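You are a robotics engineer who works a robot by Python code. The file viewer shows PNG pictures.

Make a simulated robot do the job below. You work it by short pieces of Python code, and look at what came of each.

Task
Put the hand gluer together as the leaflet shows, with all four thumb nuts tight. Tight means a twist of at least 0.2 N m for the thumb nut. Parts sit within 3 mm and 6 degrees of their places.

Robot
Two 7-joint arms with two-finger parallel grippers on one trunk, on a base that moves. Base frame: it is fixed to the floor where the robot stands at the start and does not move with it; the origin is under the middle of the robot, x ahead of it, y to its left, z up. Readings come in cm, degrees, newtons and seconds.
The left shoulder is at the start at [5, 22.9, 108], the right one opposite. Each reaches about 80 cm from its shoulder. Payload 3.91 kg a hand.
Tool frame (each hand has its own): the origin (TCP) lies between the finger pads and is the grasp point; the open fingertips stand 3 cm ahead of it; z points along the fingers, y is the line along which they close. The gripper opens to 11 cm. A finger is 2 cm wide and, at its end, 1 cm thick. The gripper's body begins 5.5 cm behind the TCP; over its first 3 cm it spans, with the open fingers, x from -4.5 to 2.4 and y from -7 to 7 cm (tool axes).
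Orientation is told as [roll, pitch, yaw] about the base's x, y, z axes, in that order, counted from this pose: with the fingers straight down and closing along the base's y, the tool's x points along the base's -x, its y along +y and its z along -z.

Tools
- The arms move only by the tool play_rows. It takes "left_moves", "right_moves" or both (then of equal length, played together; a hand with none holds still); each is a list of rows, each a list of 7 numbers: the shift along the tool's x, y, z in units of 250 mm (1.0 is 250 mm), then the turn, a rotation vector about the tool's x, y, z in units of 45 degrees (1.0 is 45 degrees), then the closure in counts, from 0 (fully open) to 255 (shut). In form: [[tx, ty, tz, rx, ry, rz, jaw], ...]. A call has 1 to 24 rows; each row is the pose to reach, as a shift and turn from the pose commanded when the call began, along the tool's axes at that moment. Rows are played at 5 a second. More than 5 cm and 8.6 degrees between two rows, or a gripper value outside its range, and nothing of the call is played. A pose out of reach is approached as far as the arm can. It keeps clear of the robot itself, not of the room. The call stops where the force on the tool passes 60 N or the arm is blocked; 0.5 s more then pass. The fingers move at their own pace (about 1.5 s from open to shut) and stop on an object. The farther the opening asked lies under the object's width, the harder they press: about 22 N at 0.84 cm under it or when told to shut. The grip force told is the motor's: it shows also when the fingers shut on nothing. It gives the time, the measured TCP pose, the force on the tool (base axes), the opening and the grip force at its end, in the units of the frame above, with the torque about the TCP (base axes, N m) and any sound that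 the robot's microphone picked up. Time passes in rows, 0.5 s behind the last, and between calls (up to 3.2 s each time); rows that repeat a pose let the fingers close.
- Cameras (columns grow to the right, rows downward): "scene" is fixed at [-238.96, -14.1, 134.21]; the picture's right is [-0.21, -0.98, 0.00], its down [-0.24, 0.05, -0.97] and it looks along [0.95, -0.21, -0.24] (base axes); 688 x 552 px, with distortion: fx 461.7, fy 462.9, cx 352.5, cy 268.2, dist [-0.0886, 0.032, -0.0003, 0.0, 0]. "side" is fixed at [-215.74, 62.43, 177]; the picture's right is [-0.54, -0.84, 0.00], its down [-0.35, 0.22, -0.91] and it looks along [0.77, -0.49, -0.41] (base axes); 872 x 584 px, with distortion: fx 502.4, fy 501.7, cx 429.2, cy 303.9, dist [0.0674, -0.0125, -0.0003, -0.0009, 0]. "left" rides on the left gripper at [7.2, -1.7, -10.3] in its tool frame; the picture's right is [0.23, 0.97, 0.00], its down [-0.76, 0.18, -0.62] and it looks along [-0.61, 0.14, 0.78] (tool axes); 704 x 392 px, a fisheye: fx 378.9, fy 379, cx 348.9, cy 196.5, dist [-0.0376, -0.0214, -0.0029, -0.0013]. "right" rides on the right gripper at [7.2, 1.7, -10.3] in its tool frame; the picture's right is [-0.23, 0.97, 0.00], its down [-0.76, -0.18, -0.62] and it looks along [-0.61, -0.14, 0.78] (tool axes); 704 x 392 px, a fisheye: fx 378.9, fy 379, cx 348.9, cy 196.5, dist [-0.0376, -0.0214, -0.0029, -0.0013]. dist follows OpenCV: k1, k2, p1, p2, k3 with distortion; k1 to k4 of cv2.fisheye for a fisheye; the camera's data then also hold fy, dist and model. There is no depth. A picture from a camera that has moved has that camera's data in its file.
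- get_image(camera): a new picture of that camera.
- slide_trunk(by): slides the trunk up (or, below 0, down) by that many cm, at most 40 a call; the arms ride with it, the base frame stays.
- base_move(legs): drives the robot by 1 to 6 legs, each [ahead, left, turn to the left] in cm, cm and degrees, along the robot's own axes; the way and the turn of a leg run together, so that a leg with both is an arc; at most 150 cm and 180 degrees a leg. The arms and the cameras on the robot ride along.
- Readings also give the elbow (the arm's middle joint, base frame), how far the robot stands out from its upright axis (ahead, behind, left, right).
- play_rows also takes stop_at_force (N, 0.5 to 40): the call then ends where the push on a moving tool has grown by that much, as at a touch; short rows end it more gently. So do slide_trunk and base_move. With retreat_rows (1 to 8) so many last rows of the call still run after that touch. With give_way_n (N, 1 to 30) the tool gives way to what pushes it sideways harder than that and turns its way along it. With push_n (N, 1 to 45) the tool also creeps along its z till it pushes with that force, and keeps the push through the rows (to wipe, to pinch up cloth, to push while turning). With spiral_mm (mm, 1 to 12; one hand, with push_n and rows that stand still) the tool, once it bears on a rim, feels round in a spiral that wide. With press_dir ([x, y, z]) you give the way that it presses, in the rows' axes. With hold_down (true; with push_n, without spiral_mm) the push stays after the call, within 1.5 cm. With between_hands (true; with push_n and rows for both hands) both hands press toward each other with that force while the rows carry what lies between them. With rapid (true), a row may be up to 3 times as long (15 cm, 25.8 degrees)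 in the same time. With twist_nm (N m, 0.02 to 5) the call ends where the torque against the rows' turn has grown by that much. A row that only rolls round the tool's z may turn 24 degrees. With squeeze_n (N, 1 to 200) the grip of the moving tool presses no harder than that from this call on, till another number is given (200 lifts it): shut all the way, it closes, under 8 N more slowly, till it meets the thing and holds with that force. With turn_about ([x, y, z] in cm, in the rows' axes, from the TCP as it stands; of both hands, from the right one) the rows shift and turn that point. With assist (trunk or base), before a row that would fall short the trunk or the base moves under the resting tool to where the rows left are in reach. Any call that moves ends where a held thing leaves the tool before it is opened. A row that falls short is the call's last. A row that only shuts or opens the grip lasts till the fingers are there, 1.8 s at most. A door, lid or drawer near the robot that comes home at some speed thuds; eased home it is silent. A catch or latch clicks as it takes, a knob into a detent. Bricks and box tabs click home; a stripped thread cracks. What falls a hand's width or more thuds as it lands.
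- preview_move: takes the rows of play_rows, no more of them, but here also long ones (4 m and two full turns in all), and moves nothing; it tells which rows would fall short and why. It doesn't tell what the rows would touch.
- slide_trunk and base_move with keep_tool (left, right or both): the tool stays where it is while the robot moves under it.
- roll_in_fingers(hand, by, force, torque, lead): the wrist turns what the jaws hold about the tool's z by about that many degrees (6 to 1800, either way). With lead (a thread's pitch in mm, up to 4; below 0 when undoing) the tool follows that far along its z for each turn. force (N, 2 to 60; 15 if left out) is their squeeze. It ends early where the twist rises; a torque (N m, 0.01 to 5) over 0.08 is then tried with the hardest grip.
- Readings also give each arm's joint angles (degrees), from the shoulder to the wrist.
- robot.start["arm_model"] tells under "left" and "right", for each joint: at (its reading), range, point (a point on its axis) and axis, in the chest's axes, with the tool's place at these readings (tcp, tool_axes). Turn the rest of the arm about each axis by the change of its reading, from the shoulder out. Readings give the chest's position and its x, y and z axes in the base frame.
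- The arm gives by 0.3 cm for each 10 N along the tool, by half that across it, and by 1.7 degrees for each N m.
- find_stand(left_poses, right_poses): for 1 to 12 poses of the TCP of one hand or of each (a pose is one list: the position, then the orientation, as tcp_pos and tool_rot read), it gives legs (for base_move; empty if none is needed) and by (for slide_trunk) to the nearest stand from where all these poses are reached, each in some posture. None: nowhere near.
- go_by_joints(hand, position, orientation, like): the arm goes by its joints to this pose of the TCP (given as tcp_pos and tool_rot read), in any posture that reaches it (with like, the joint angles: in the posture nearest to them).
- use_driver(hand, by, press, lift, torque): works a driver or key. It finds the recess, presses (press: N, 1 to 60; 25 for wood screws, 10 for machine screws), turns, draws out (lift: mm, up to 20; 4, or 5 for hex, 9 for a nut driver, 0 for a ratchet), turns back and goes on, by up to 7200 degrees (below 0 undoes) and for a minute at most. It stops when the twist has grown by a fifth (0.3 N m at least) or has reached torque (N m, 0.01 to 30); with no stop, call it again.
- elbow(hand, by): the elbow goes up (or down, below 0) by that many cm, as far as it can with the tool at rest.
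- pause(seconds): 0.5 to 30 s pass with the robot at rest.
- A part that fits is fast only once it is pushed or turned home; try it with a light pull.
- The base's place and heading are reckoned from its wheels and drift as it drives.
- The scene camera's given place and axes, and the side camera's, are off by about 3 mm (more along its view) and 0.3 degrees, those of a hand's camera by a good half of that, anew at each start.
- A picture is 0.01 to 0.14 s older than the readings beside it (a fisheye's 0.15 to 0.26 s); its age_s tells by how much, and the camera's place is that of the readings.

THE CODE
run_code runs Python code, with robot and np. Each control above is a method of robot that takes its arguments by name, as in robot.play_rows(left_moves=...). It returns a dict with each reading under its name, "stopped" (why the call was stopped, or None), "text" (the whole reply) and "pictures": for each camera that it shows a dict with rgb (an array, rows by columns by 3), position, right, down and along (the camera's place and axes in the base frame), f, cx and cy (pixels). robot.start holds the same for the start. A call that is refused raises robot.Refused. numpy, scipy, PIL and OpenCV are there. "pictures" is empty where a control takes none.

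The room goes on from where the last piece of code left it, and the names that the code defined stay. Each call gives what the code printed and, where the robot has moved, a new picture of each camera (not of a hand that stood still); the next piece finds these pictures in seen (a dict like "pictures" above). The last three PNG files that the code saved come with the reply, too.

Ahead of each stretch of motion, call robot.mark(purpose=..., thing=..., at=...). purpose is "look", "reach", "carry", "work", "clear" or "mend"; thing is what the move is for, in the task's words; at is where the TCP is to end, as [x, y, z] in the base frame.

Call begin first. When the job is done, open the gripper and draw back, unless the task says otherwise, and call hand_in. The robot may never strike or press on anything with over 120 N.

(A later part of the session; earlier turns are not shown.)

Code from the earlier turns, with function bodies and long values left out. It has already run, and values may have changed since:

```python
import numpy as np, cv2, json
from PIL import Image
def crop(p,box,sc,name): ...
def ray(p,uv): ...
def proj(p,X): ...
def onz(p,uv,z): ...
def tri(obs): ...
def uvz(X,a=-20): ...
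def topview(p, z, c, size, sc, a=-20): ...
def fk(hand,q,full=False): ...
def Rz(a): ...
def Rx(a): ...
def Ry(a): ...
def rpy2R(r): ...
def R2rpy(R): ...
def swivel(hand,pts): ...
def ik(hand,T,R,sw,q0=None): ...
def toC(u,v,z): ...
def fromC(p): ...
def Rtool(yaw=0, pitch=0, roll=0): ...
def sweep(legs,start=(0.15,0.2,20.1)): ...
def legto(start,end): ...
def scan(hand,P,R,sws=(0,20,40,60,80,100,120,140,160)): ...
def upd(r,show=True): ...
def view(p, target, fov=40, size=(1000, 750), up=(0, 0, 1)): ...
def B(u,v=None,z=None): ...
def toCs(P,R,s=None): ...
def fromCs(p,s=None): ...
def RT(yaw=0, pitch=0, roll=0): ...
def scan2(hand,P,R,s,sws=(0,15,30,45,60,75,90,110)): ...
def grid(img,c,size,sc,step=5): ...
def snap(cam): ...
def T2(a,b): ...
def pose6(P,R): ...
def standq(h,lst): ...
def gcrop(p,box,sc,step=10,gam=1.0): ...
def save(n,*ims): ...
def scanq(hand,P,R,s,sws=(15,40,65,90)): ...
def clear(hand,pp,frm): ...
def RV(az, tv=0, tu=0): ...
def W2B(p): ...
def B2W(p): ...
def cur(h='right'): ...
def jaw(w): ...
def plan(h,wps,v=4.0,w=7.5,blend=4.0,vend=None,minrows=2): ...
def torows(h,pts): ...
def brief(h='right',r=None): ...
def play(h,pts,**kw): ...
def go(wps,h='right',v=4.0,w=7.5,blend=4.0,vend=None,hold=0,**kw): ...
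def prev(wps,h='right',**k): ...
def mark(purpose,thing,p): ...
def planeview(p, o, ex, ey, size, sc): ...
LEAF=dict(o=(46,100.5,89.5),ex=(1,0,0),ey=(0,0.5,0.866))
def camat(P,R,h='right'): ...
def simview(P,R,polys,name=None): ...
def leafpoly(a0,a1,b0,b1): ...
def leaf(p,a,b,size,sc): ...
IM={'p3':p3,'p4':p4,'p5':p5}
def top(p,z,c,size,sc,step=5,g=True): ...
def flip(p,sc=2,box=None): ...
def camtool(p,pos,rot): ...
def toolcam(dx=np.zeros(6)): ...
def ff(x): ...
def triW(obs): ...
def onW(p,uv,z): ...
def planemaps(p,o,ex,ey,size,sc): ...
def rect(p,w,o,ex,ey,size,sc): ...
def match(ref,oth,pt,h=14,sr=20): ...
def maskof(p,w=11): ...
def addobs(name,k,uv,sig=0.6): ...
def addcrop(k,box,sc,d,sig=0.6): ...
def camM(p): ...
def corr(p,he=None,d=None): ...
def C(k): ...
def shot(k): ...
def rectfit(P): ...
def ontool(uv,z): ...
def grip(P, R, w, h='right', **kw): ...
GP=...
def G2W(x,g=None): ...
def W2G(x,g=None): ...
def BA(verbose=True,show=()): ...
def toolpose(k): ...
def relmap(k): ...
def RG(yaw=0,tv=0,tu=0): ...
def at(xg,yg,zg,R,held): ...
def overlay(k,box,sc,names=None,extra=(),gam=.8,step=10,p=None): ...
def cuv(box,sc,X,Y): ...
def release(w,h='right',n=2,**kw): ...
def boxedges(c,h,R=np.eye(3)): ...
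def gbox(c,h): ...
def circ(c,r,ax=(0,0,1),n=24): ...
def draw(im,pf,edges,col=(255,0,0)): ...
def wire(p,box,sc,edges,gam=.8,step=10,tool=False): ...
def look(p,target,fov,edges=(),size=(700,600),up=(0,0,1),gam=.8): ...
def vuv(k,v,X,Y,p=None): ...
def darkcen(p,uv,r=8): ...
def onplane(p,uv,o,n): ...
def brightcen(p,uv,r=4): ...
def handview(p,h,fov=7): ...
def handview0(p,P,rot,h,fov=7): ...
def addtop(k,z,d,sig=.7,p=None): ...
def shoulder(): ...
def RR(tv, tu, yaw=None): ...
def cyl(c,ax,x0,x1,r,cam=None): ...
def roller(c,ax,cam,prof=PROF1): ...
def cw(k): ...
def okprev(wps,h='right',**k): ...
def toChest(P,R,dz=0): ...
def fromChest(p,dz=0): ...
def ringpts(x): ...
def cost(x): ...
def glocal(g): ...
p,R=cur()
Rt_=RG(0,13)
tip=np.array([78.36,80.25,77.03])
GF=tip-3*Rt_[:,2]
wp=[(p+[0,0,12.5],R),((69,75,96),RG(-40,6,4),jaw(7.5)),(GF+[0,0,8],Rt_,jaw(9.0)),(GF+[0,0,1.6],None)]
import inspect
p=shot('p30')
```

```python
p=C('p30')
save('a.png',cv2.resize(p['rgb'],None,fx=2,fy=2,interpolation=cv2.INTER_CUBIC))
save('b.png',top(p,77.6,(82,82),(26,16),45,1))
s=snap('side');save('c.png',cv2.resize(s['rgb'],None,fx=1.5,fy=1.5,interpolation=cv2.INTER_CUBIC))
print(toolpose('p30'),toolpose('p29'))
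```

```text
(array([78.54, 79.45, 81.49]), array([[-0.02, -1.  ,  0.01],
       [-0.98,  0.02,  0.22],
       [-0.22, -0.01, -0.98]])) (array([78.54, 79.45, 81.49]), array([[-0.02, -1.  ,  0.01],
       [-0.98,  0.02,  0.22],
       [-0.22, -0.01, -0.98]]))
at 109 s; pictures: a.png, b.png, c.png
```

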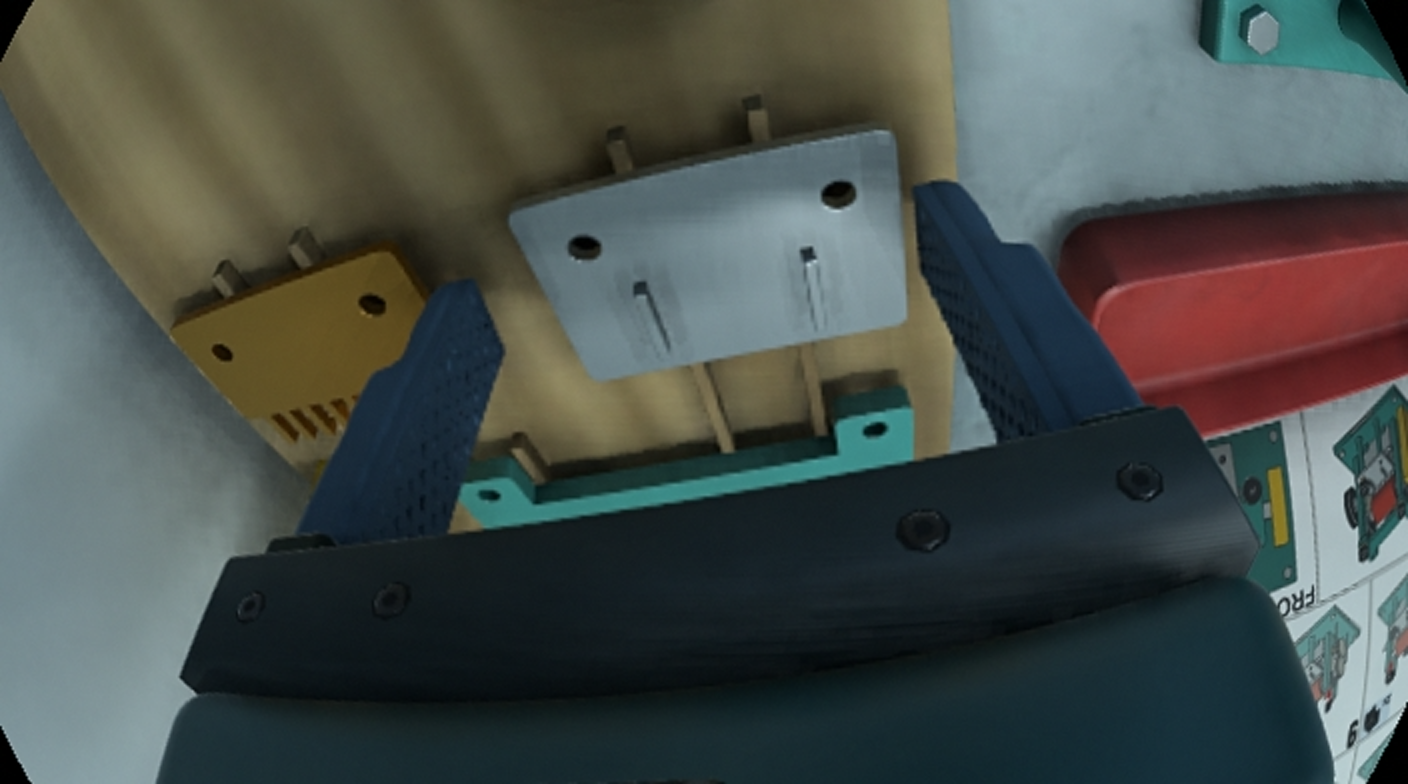

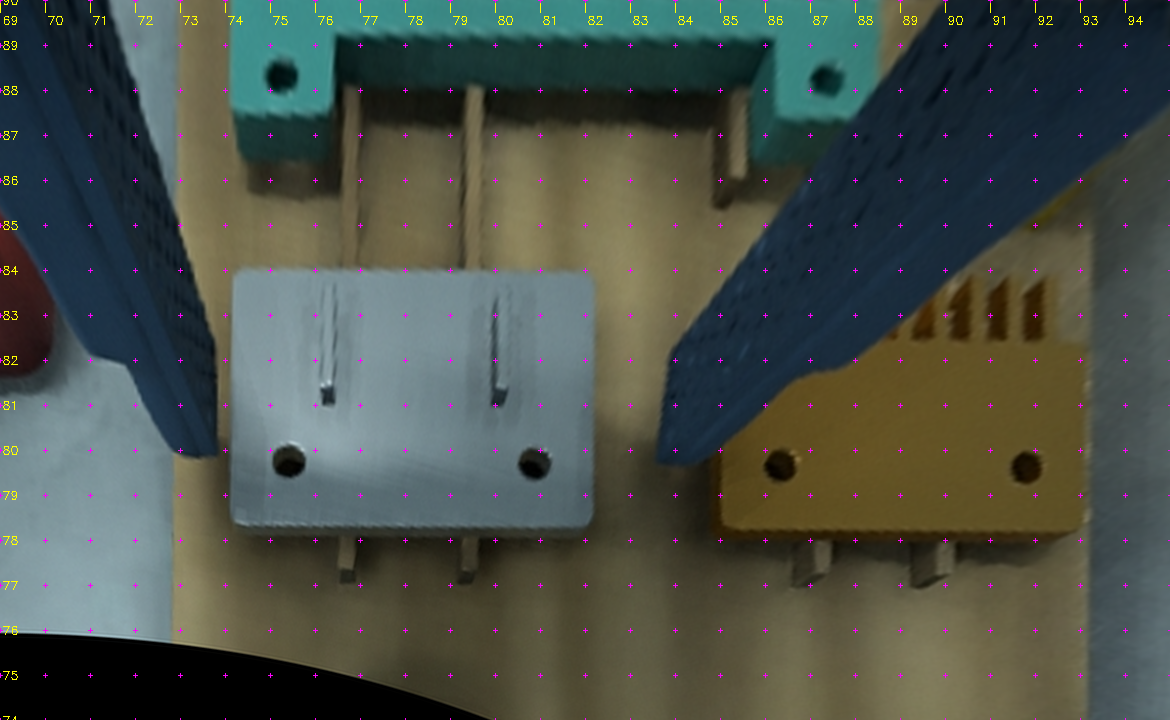

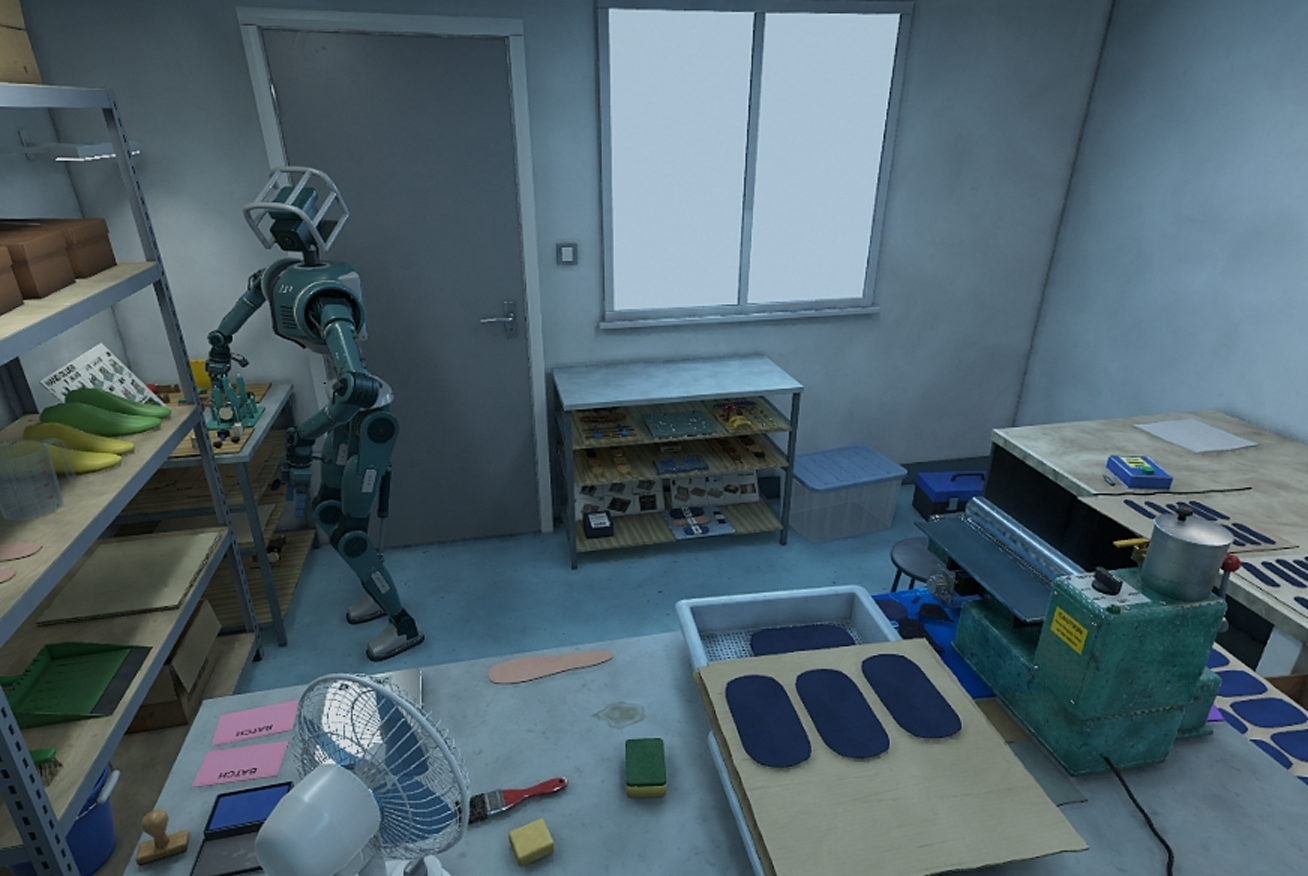

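```python
print(LEAF)
ims=[cv2.resize(IM[k]['rgb'][::-1,::-1],None,fx=.5,fy=.5) for k in IM]
while len(ims)%5: ims.append(np.zeros_like(ims[0]))
ks=list(IM)
for i,k in enumerate(ks):
    ims[i]=np.ascontiguousarray(ims[i]);cv2.putText(ims[i],k,(5,20),0,.7,(255,255,0),2)
Image.fromarray(np.vstack([np.hstack(ims[i:i+5]) for i in range(0,len(ims),5)])).save('a.png')
```

```text
{'o': (46, 100.5, 89.5), 'ex': (1, 0, 0), 'ey': (0, 0.5, 0.866)}
at 109 s; pictures: a.png
```

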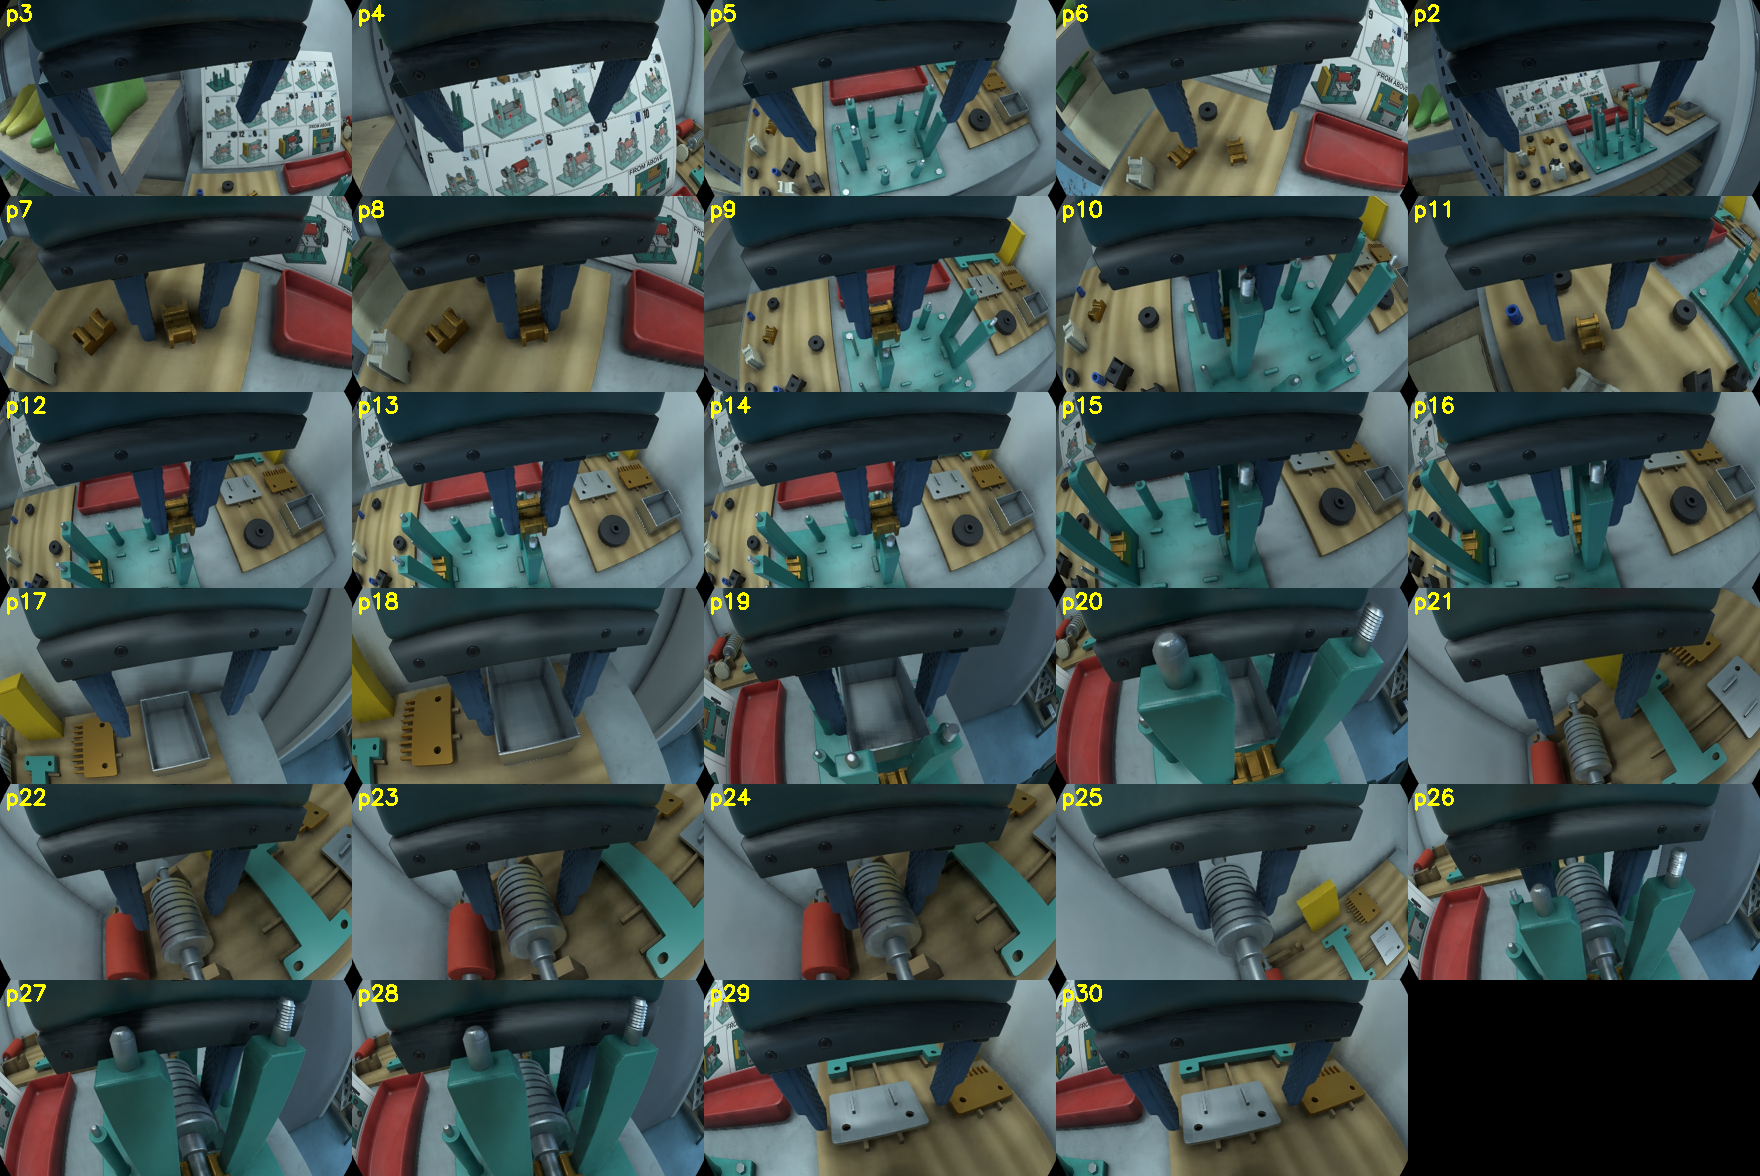

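```python
save('a.png',leaf(C('p4'),2,0,(44,28),34))
save('b.png',leaf(C('p3'),2,0,(44,28),34))
save('c.png',leaf(C('p6'),12,-6,(26,16),50))
```

```text
at 109 s; pictures: a.png, b.png, c.png
```

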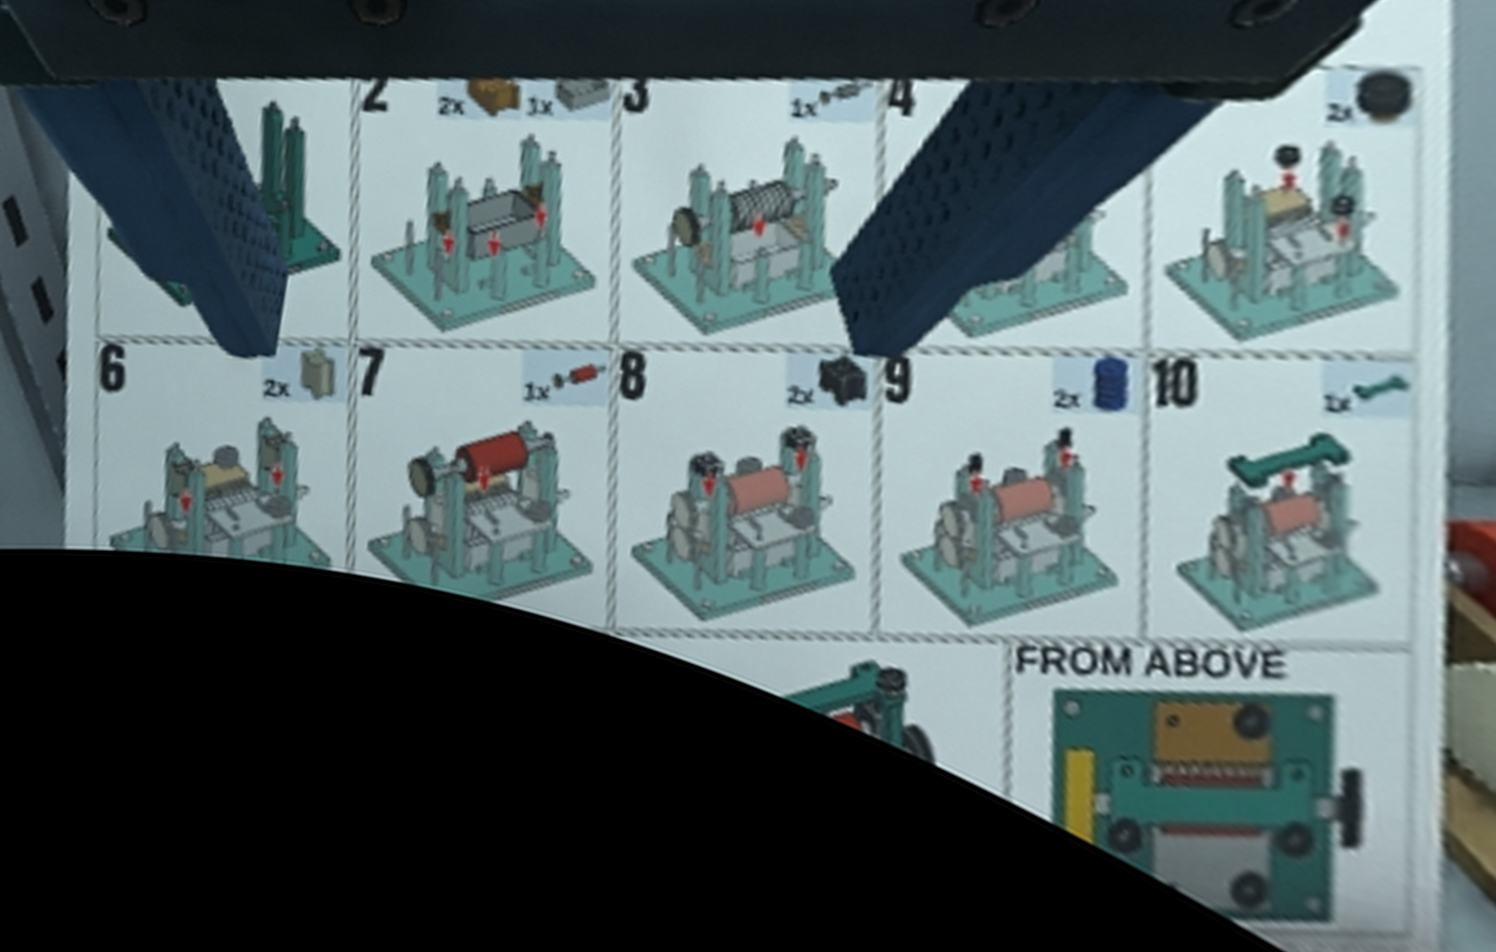

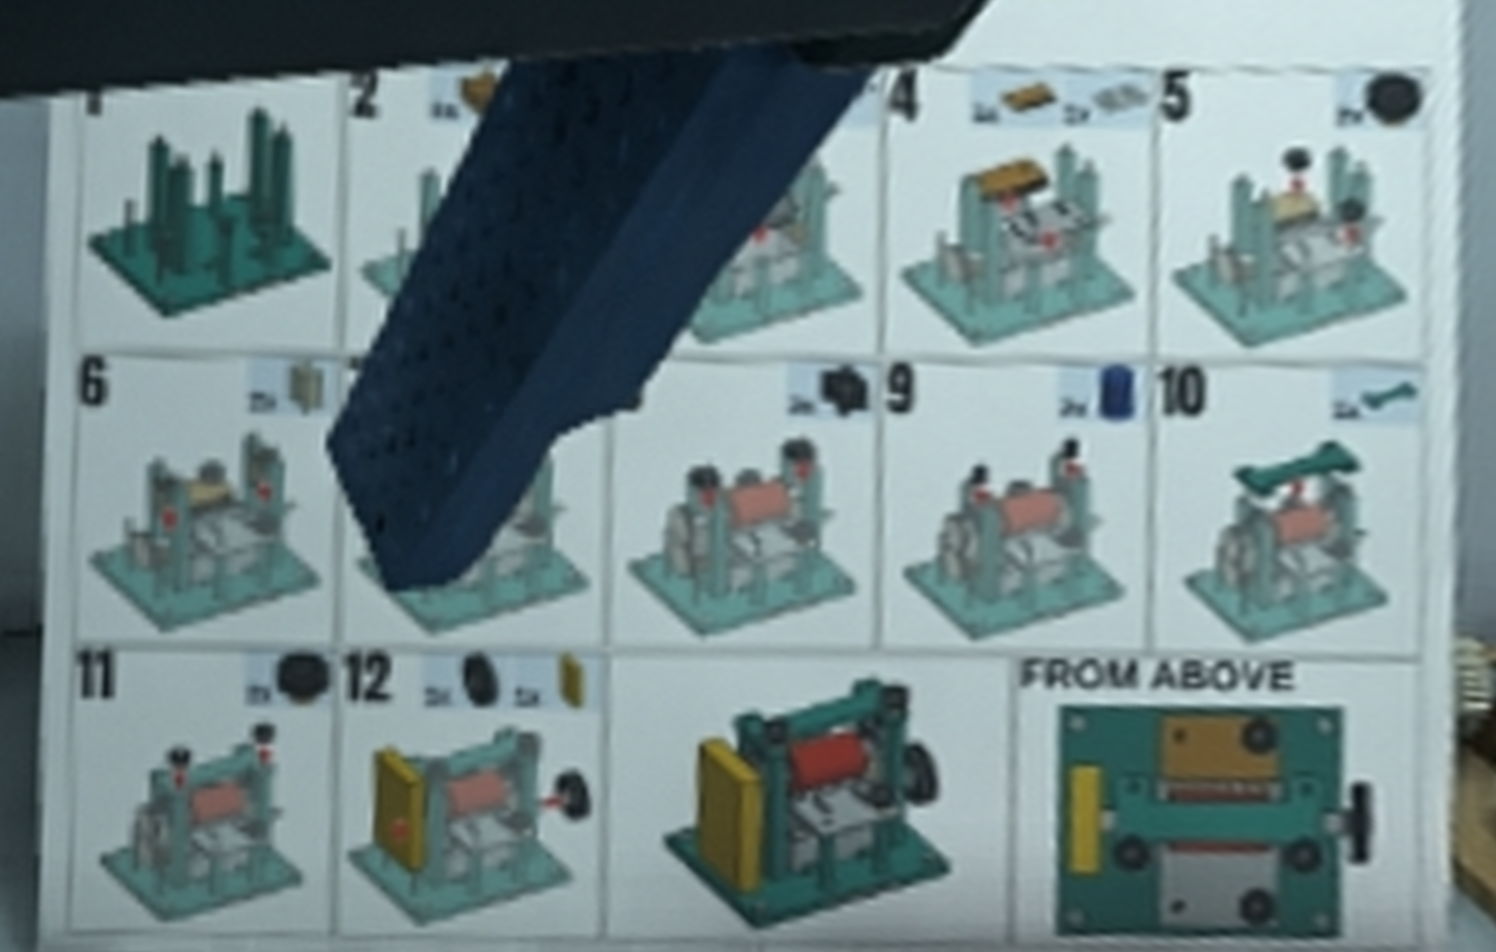

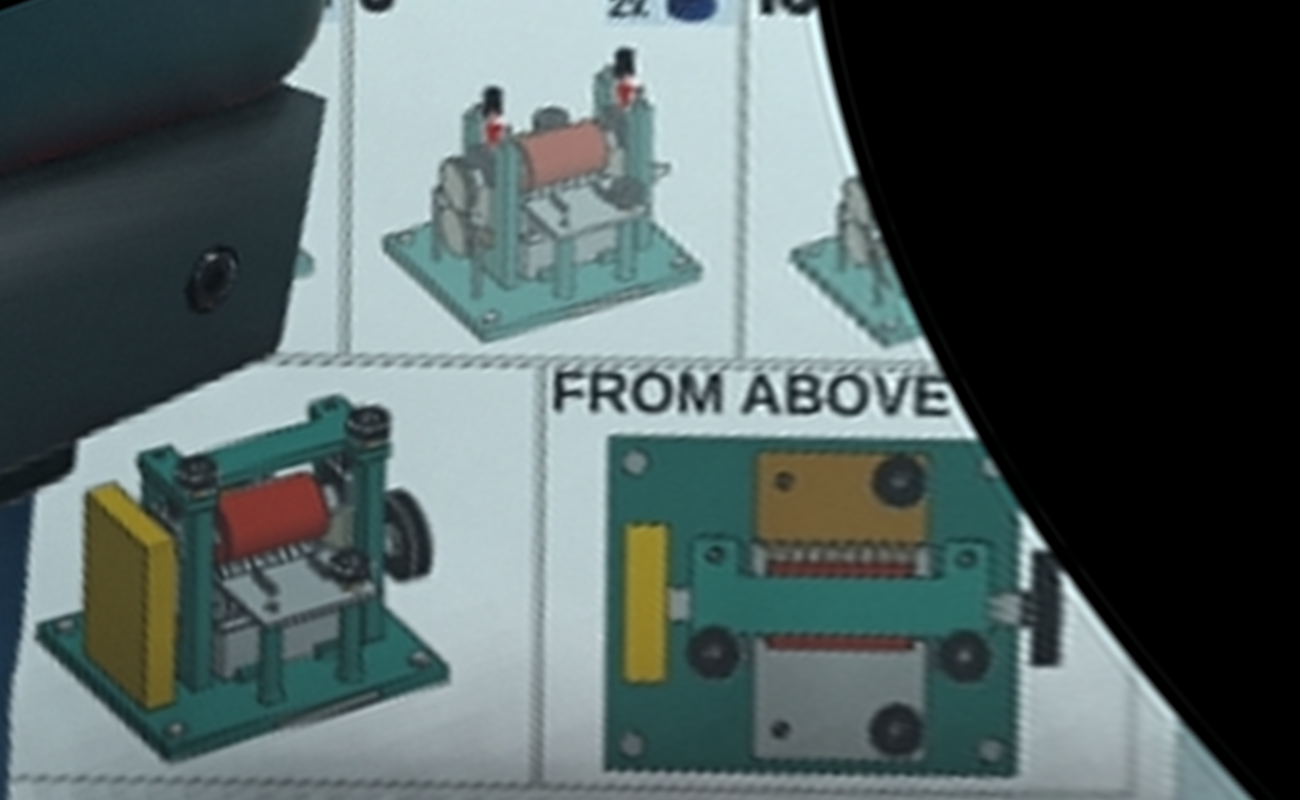

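```python
m=relmap('p30');Rf=RG(0,13)
pt,Rt=toolpose('p30');print('tip now',pt+3*Rt[:,2])
tipF=np.array([78.17,80.4,77.0]);GF,RF=m(tipF-3*Rf[:,2],Rf);print(GF)
mark('reach','feed table',GF)
r=go([(GF,RF,None)],v=.6,stop_at_force=3,hold=1)
p=shot('p31');print(toolpose('p31'))
save('a.png',cv2.resize(p['rgb'],None,fx=2,fy=2,interpolation=cv2.INTER_CUBIC))
```

```text
tip now [78.57 80.1  78.56]
[78.18 79.71 79.99]
t 110.5 stop None | p [78.18 79.9  80.02] rpy [  0.2 -13.1  -1.4] F [0.1 1.2 0.9] M [-0.04  0.02  0.03] w 8.98 g 0.1
   q [10.9, 82.0, -58.3, 60.0, 114.9, -32.9, -14.1] elbow [ 72.   54.5 119. ] chest z 124.8
   >> right joints allow a turn about the tool's z of: [190.0, -160.0]
p31 cam in tool [  7.35   1.7  -10.4 ] rot [ 0.04 -0.09  0.02]
(array([78.12, 79.79, 79.97]), array([[-0.02, -1.  ,  0.  ],
       [-0.97,  0.02,  0.23],
       [-0.23,  0.  , -0.97]]))
at 111 s; pictures: scene, right, side, a.png
```

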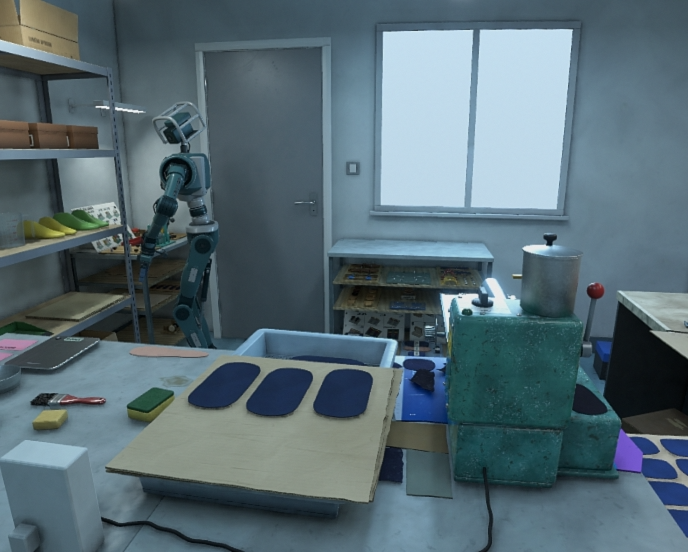

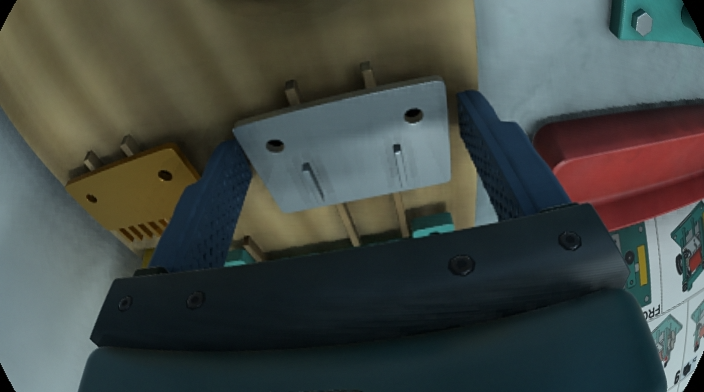

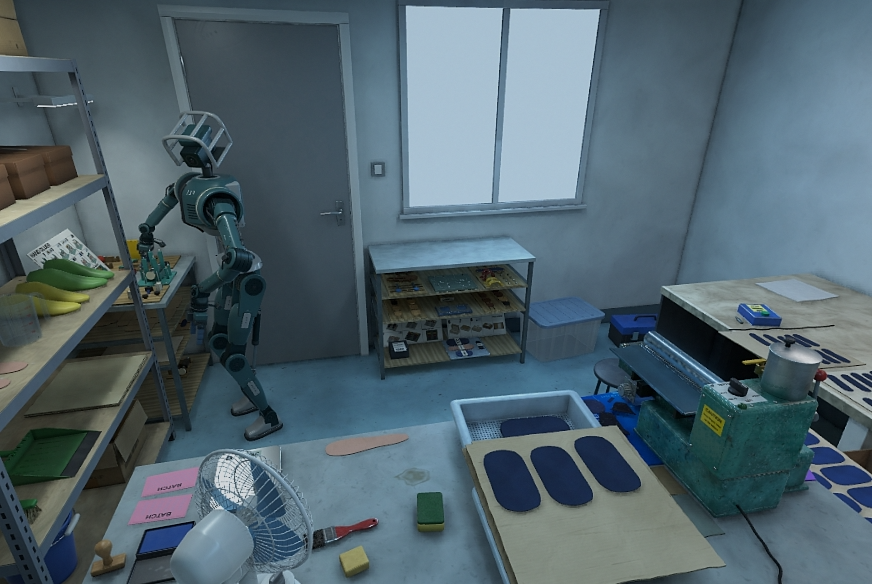

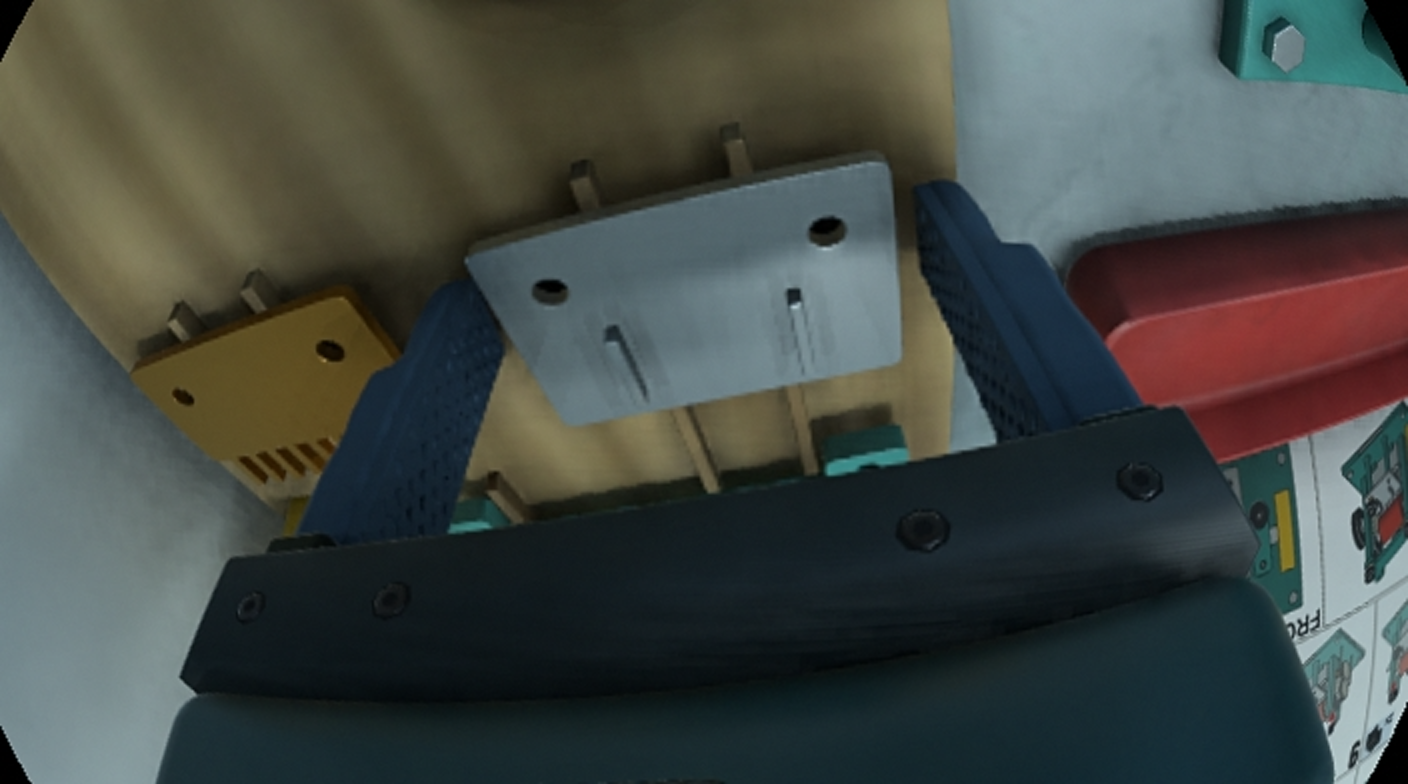

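```python
p=C('p31')
save('a.png',gcrop(p,(220,60,480,230),6))
save('b.png',top(p,77.6,(78.2,81),(13,9),90,1))
```

```text
at 111 s; pictures: a.png, b.png
```

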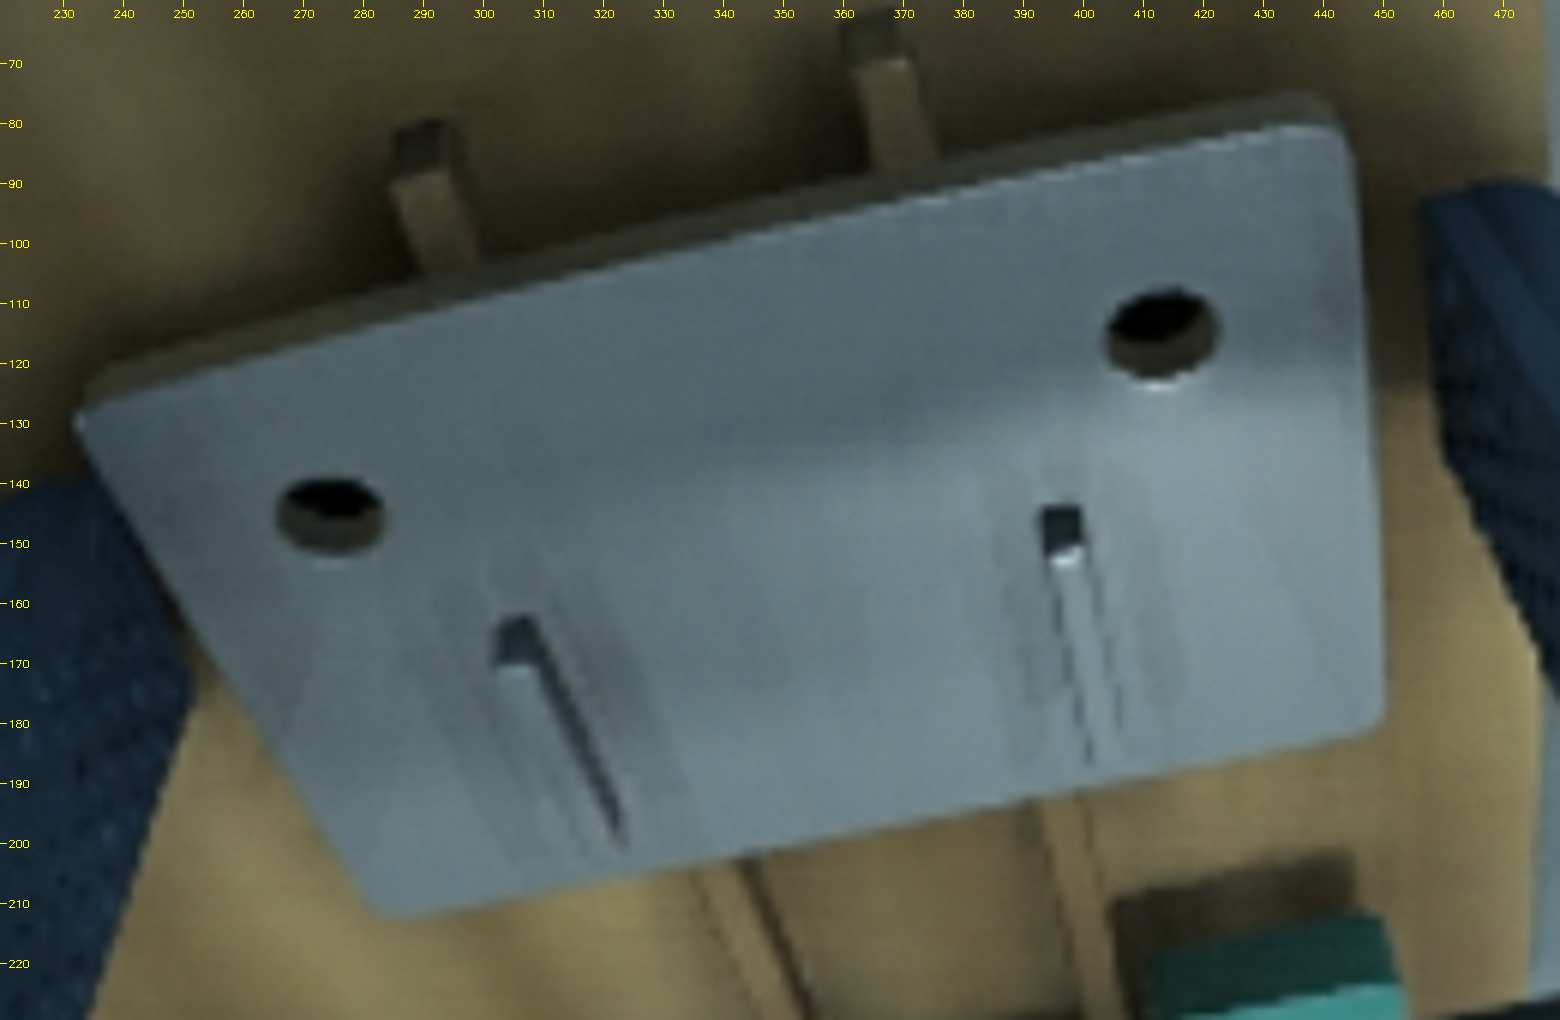

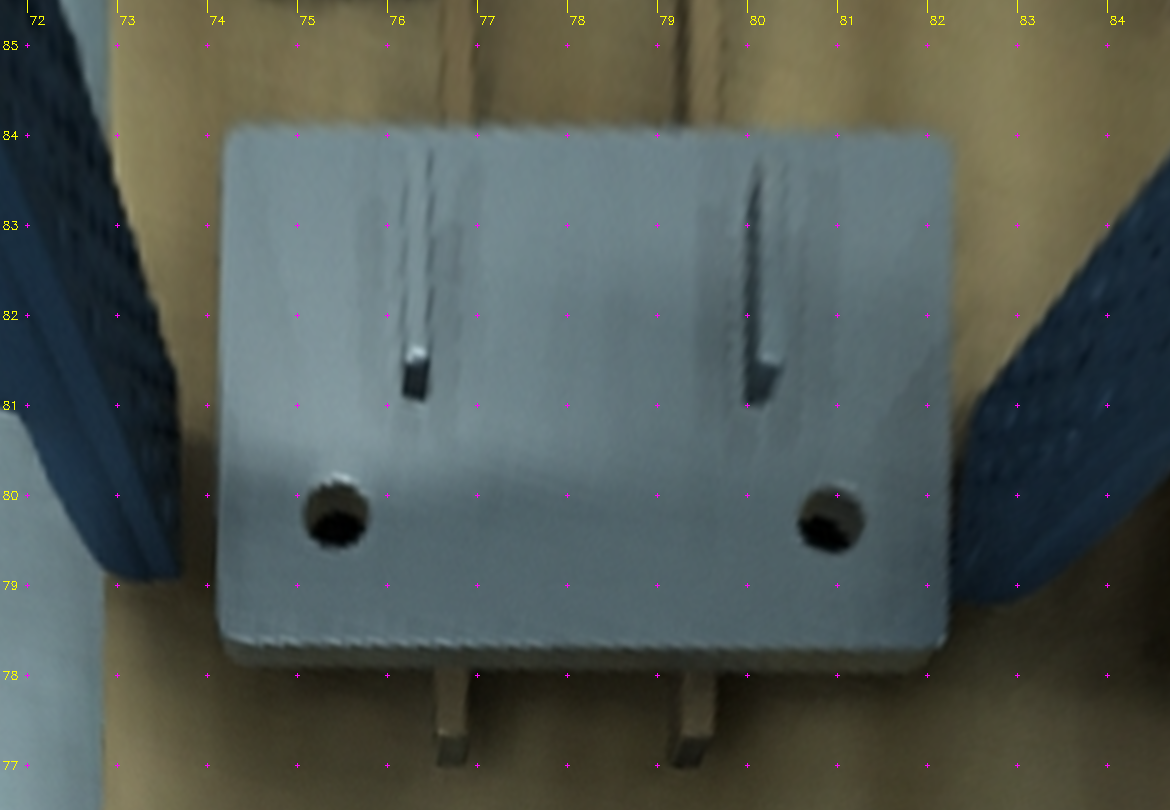

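```python
p0,R0_=cur()
mark('reach','feed table',p0)
j=jaw(7.1);r=play('right',[(p0,R0_,j)]*3)
p=shot('p32')
save('a.png',gcrop(p,(220,60,480,230),6))
```

```text
t 111.7 stop None | p [78.18 79.87 80.03] rpy [  0.3 -13.1  -1.4] F [-0.7 -0.2  1. ] M [-0.02 -0.02  0.03] w 7.9 g 18.6
   q [10.9, 82.0, -58.3, 60.0, 114.9, -32.9, -14.1] elbow [ 71.8  54.4 119. ] chest z 124.8
   >> right_mean force: [0.31, -0.27, 0.34]
   >> right joints allow a turn about the tool's z of: [190.0, -160.0]
p32 cam in tool [  7.34   1.71 -10.4 ] rot [ 0.13 -0.04  0.01]
at 112 s; pictures: scene, right, side, a.png
```

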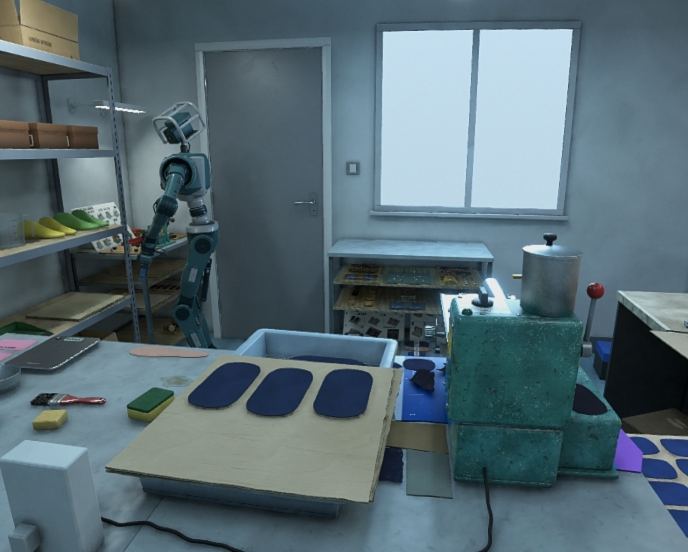

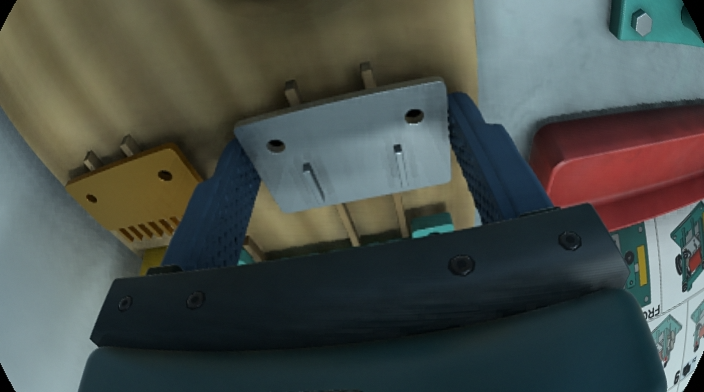

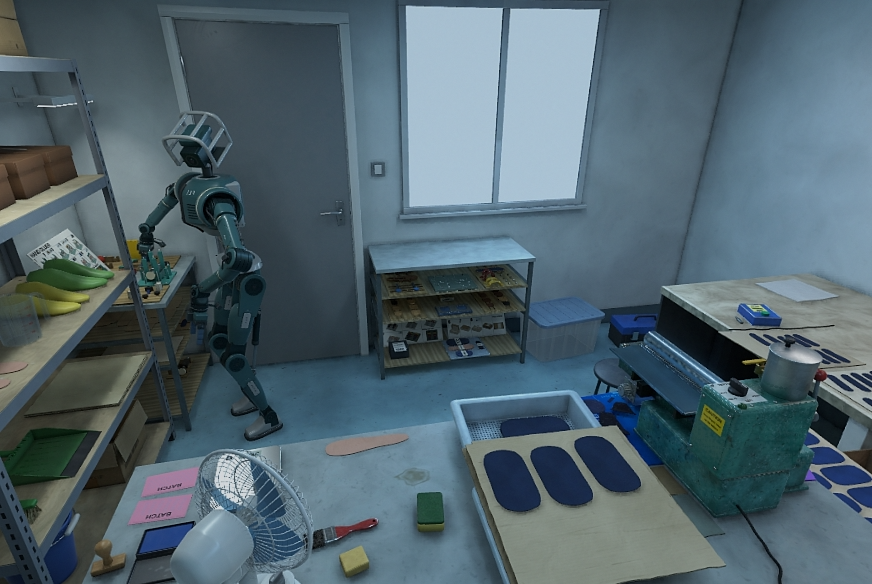

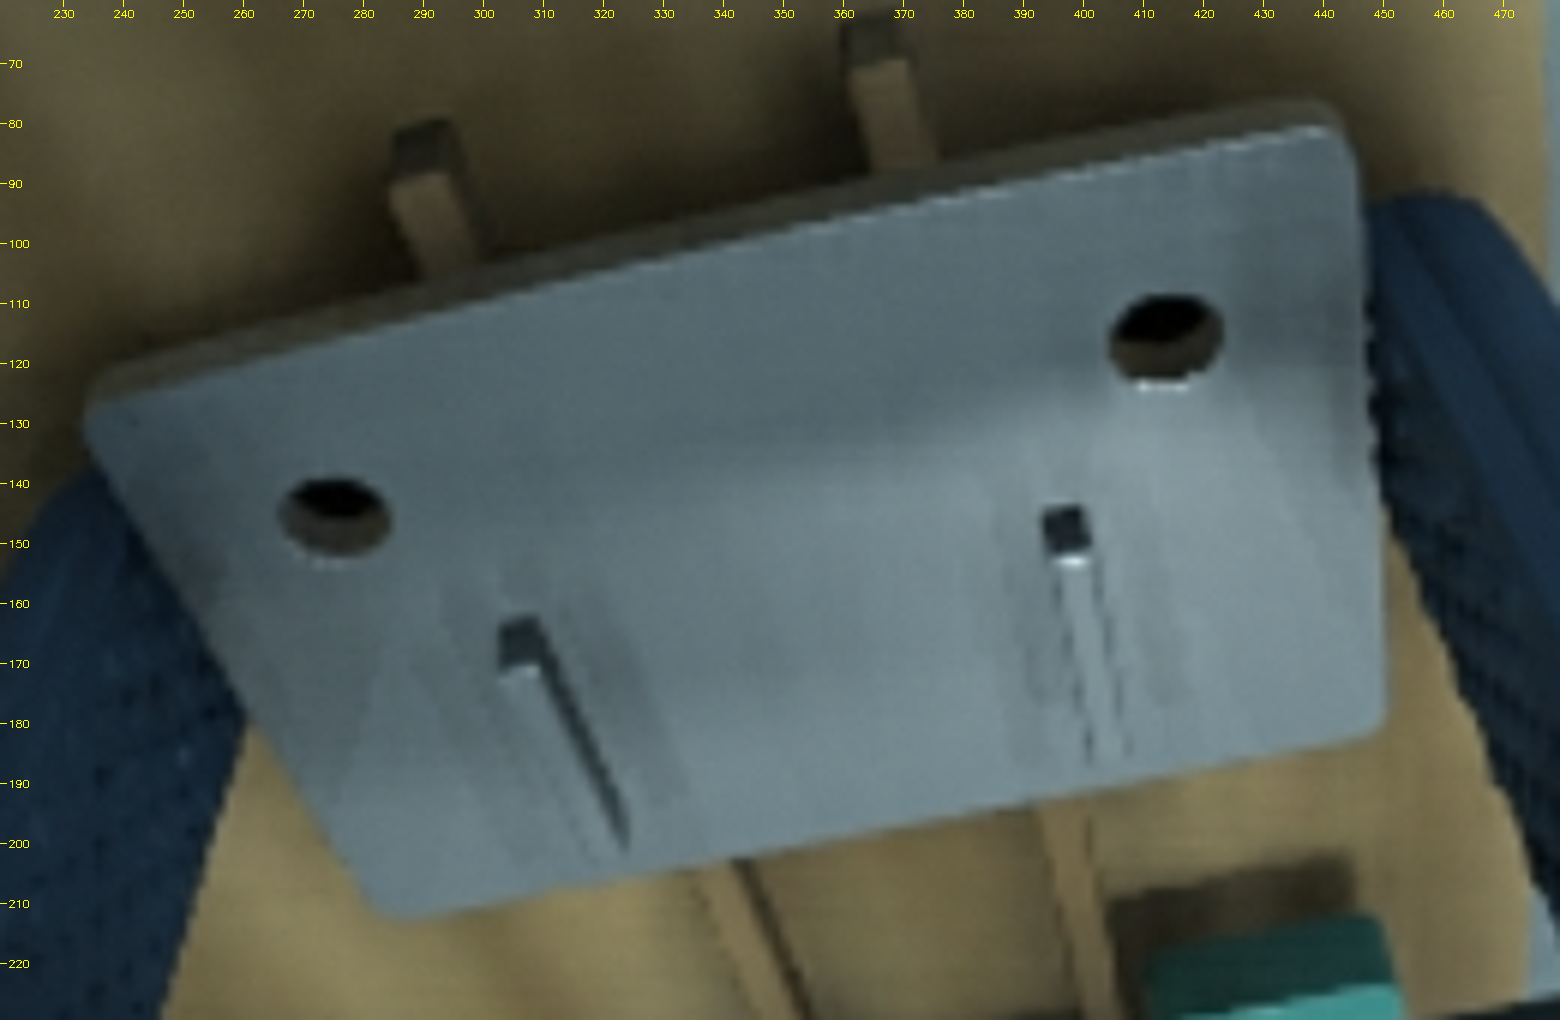

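```python
pt,Rt=toolpose('p32');p=C('p32')
from scipy.optimize import brentq
uvR,uvL=(275.3,145.6),(413.6,115.9)
zf=brentq(lambda z:np.linalg.norm(onW(p,uvR,z)-onW(p,uvL,z))-5.39,76,80)
hR,hL=onW(p,uvR,zf),onW(p,uvL,zf);print(zf,hL,hR,np.degrees(np.arctan2(*(hR-hL)[[1,0]])))
FT=dict(L=Rt.T@(hL-pt),R=Rt.T@(hR-pt),up=Rt.T@[0,0,1.]);FT['c']=(FT['L']+FT['R'])/2;print(FT)
dy=GP['yaw']-np.degrees(np.arctan2(*(hR-hL)[[1,0]]));Rft=Rz(dy)@Rt
H=at(0,-5.8,7.03+.3+.6,Rft,FT['c']);print(H)
p0,_=cur()
wps=[(p0+[0,-.5,4.5],None,None),((72,62,H[2]+.6),Rft,None),((H[0]+1.5,61.6,H[2]+.6),Rft,None),(H,Rft,None)]
if okprev(wps,blend=3.5):
    mark('carry','feed table',H);r=go(wps,blend=3.5,vend=1.6,hold=3)
    p=shot('p33');save('a.png',overlay('p33',(150,20,560,260),3.8))
```

```text
77.78806852706636 [75.43 79.62 77.79] [80.82 79.54 77.79] -0.8737044531920916
{'L': array([0.7 , 2.68, 2.08]), 'R': array([ 0.65, -2.71,  2.08]), 'up': array([-0.23,  0.  , -0.97]), 'c': array([ 0.68, -0.02,  2.08])}
[57.22 64.68 86.89]
12 rows: every row is in reach
t 115.0 stop None | p [57.24 64.37 86.83] rpy [  0.1 -13.4  -1.8] F [0.4 0.3 0. ] M [-0.03  0.02 -0.01] w 7.9 g 17.7
   q [-54.3, 130.5, -28.9, 128.7, 164.7, 28.6, -17.6] elbow [ 60.6  65.1 134.8] chest z 124.75
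   >> right_mean force: [-0.42, 0.42, -0.47]
   >> right joints allow a turn about the tool's z of: [190.0, -180.0]
p33 cam in tool [  7.13   1.7  -10.43] rot [0.14 0.15 0.09]
at 115 s; pictures: scene, right, side, a.png
```

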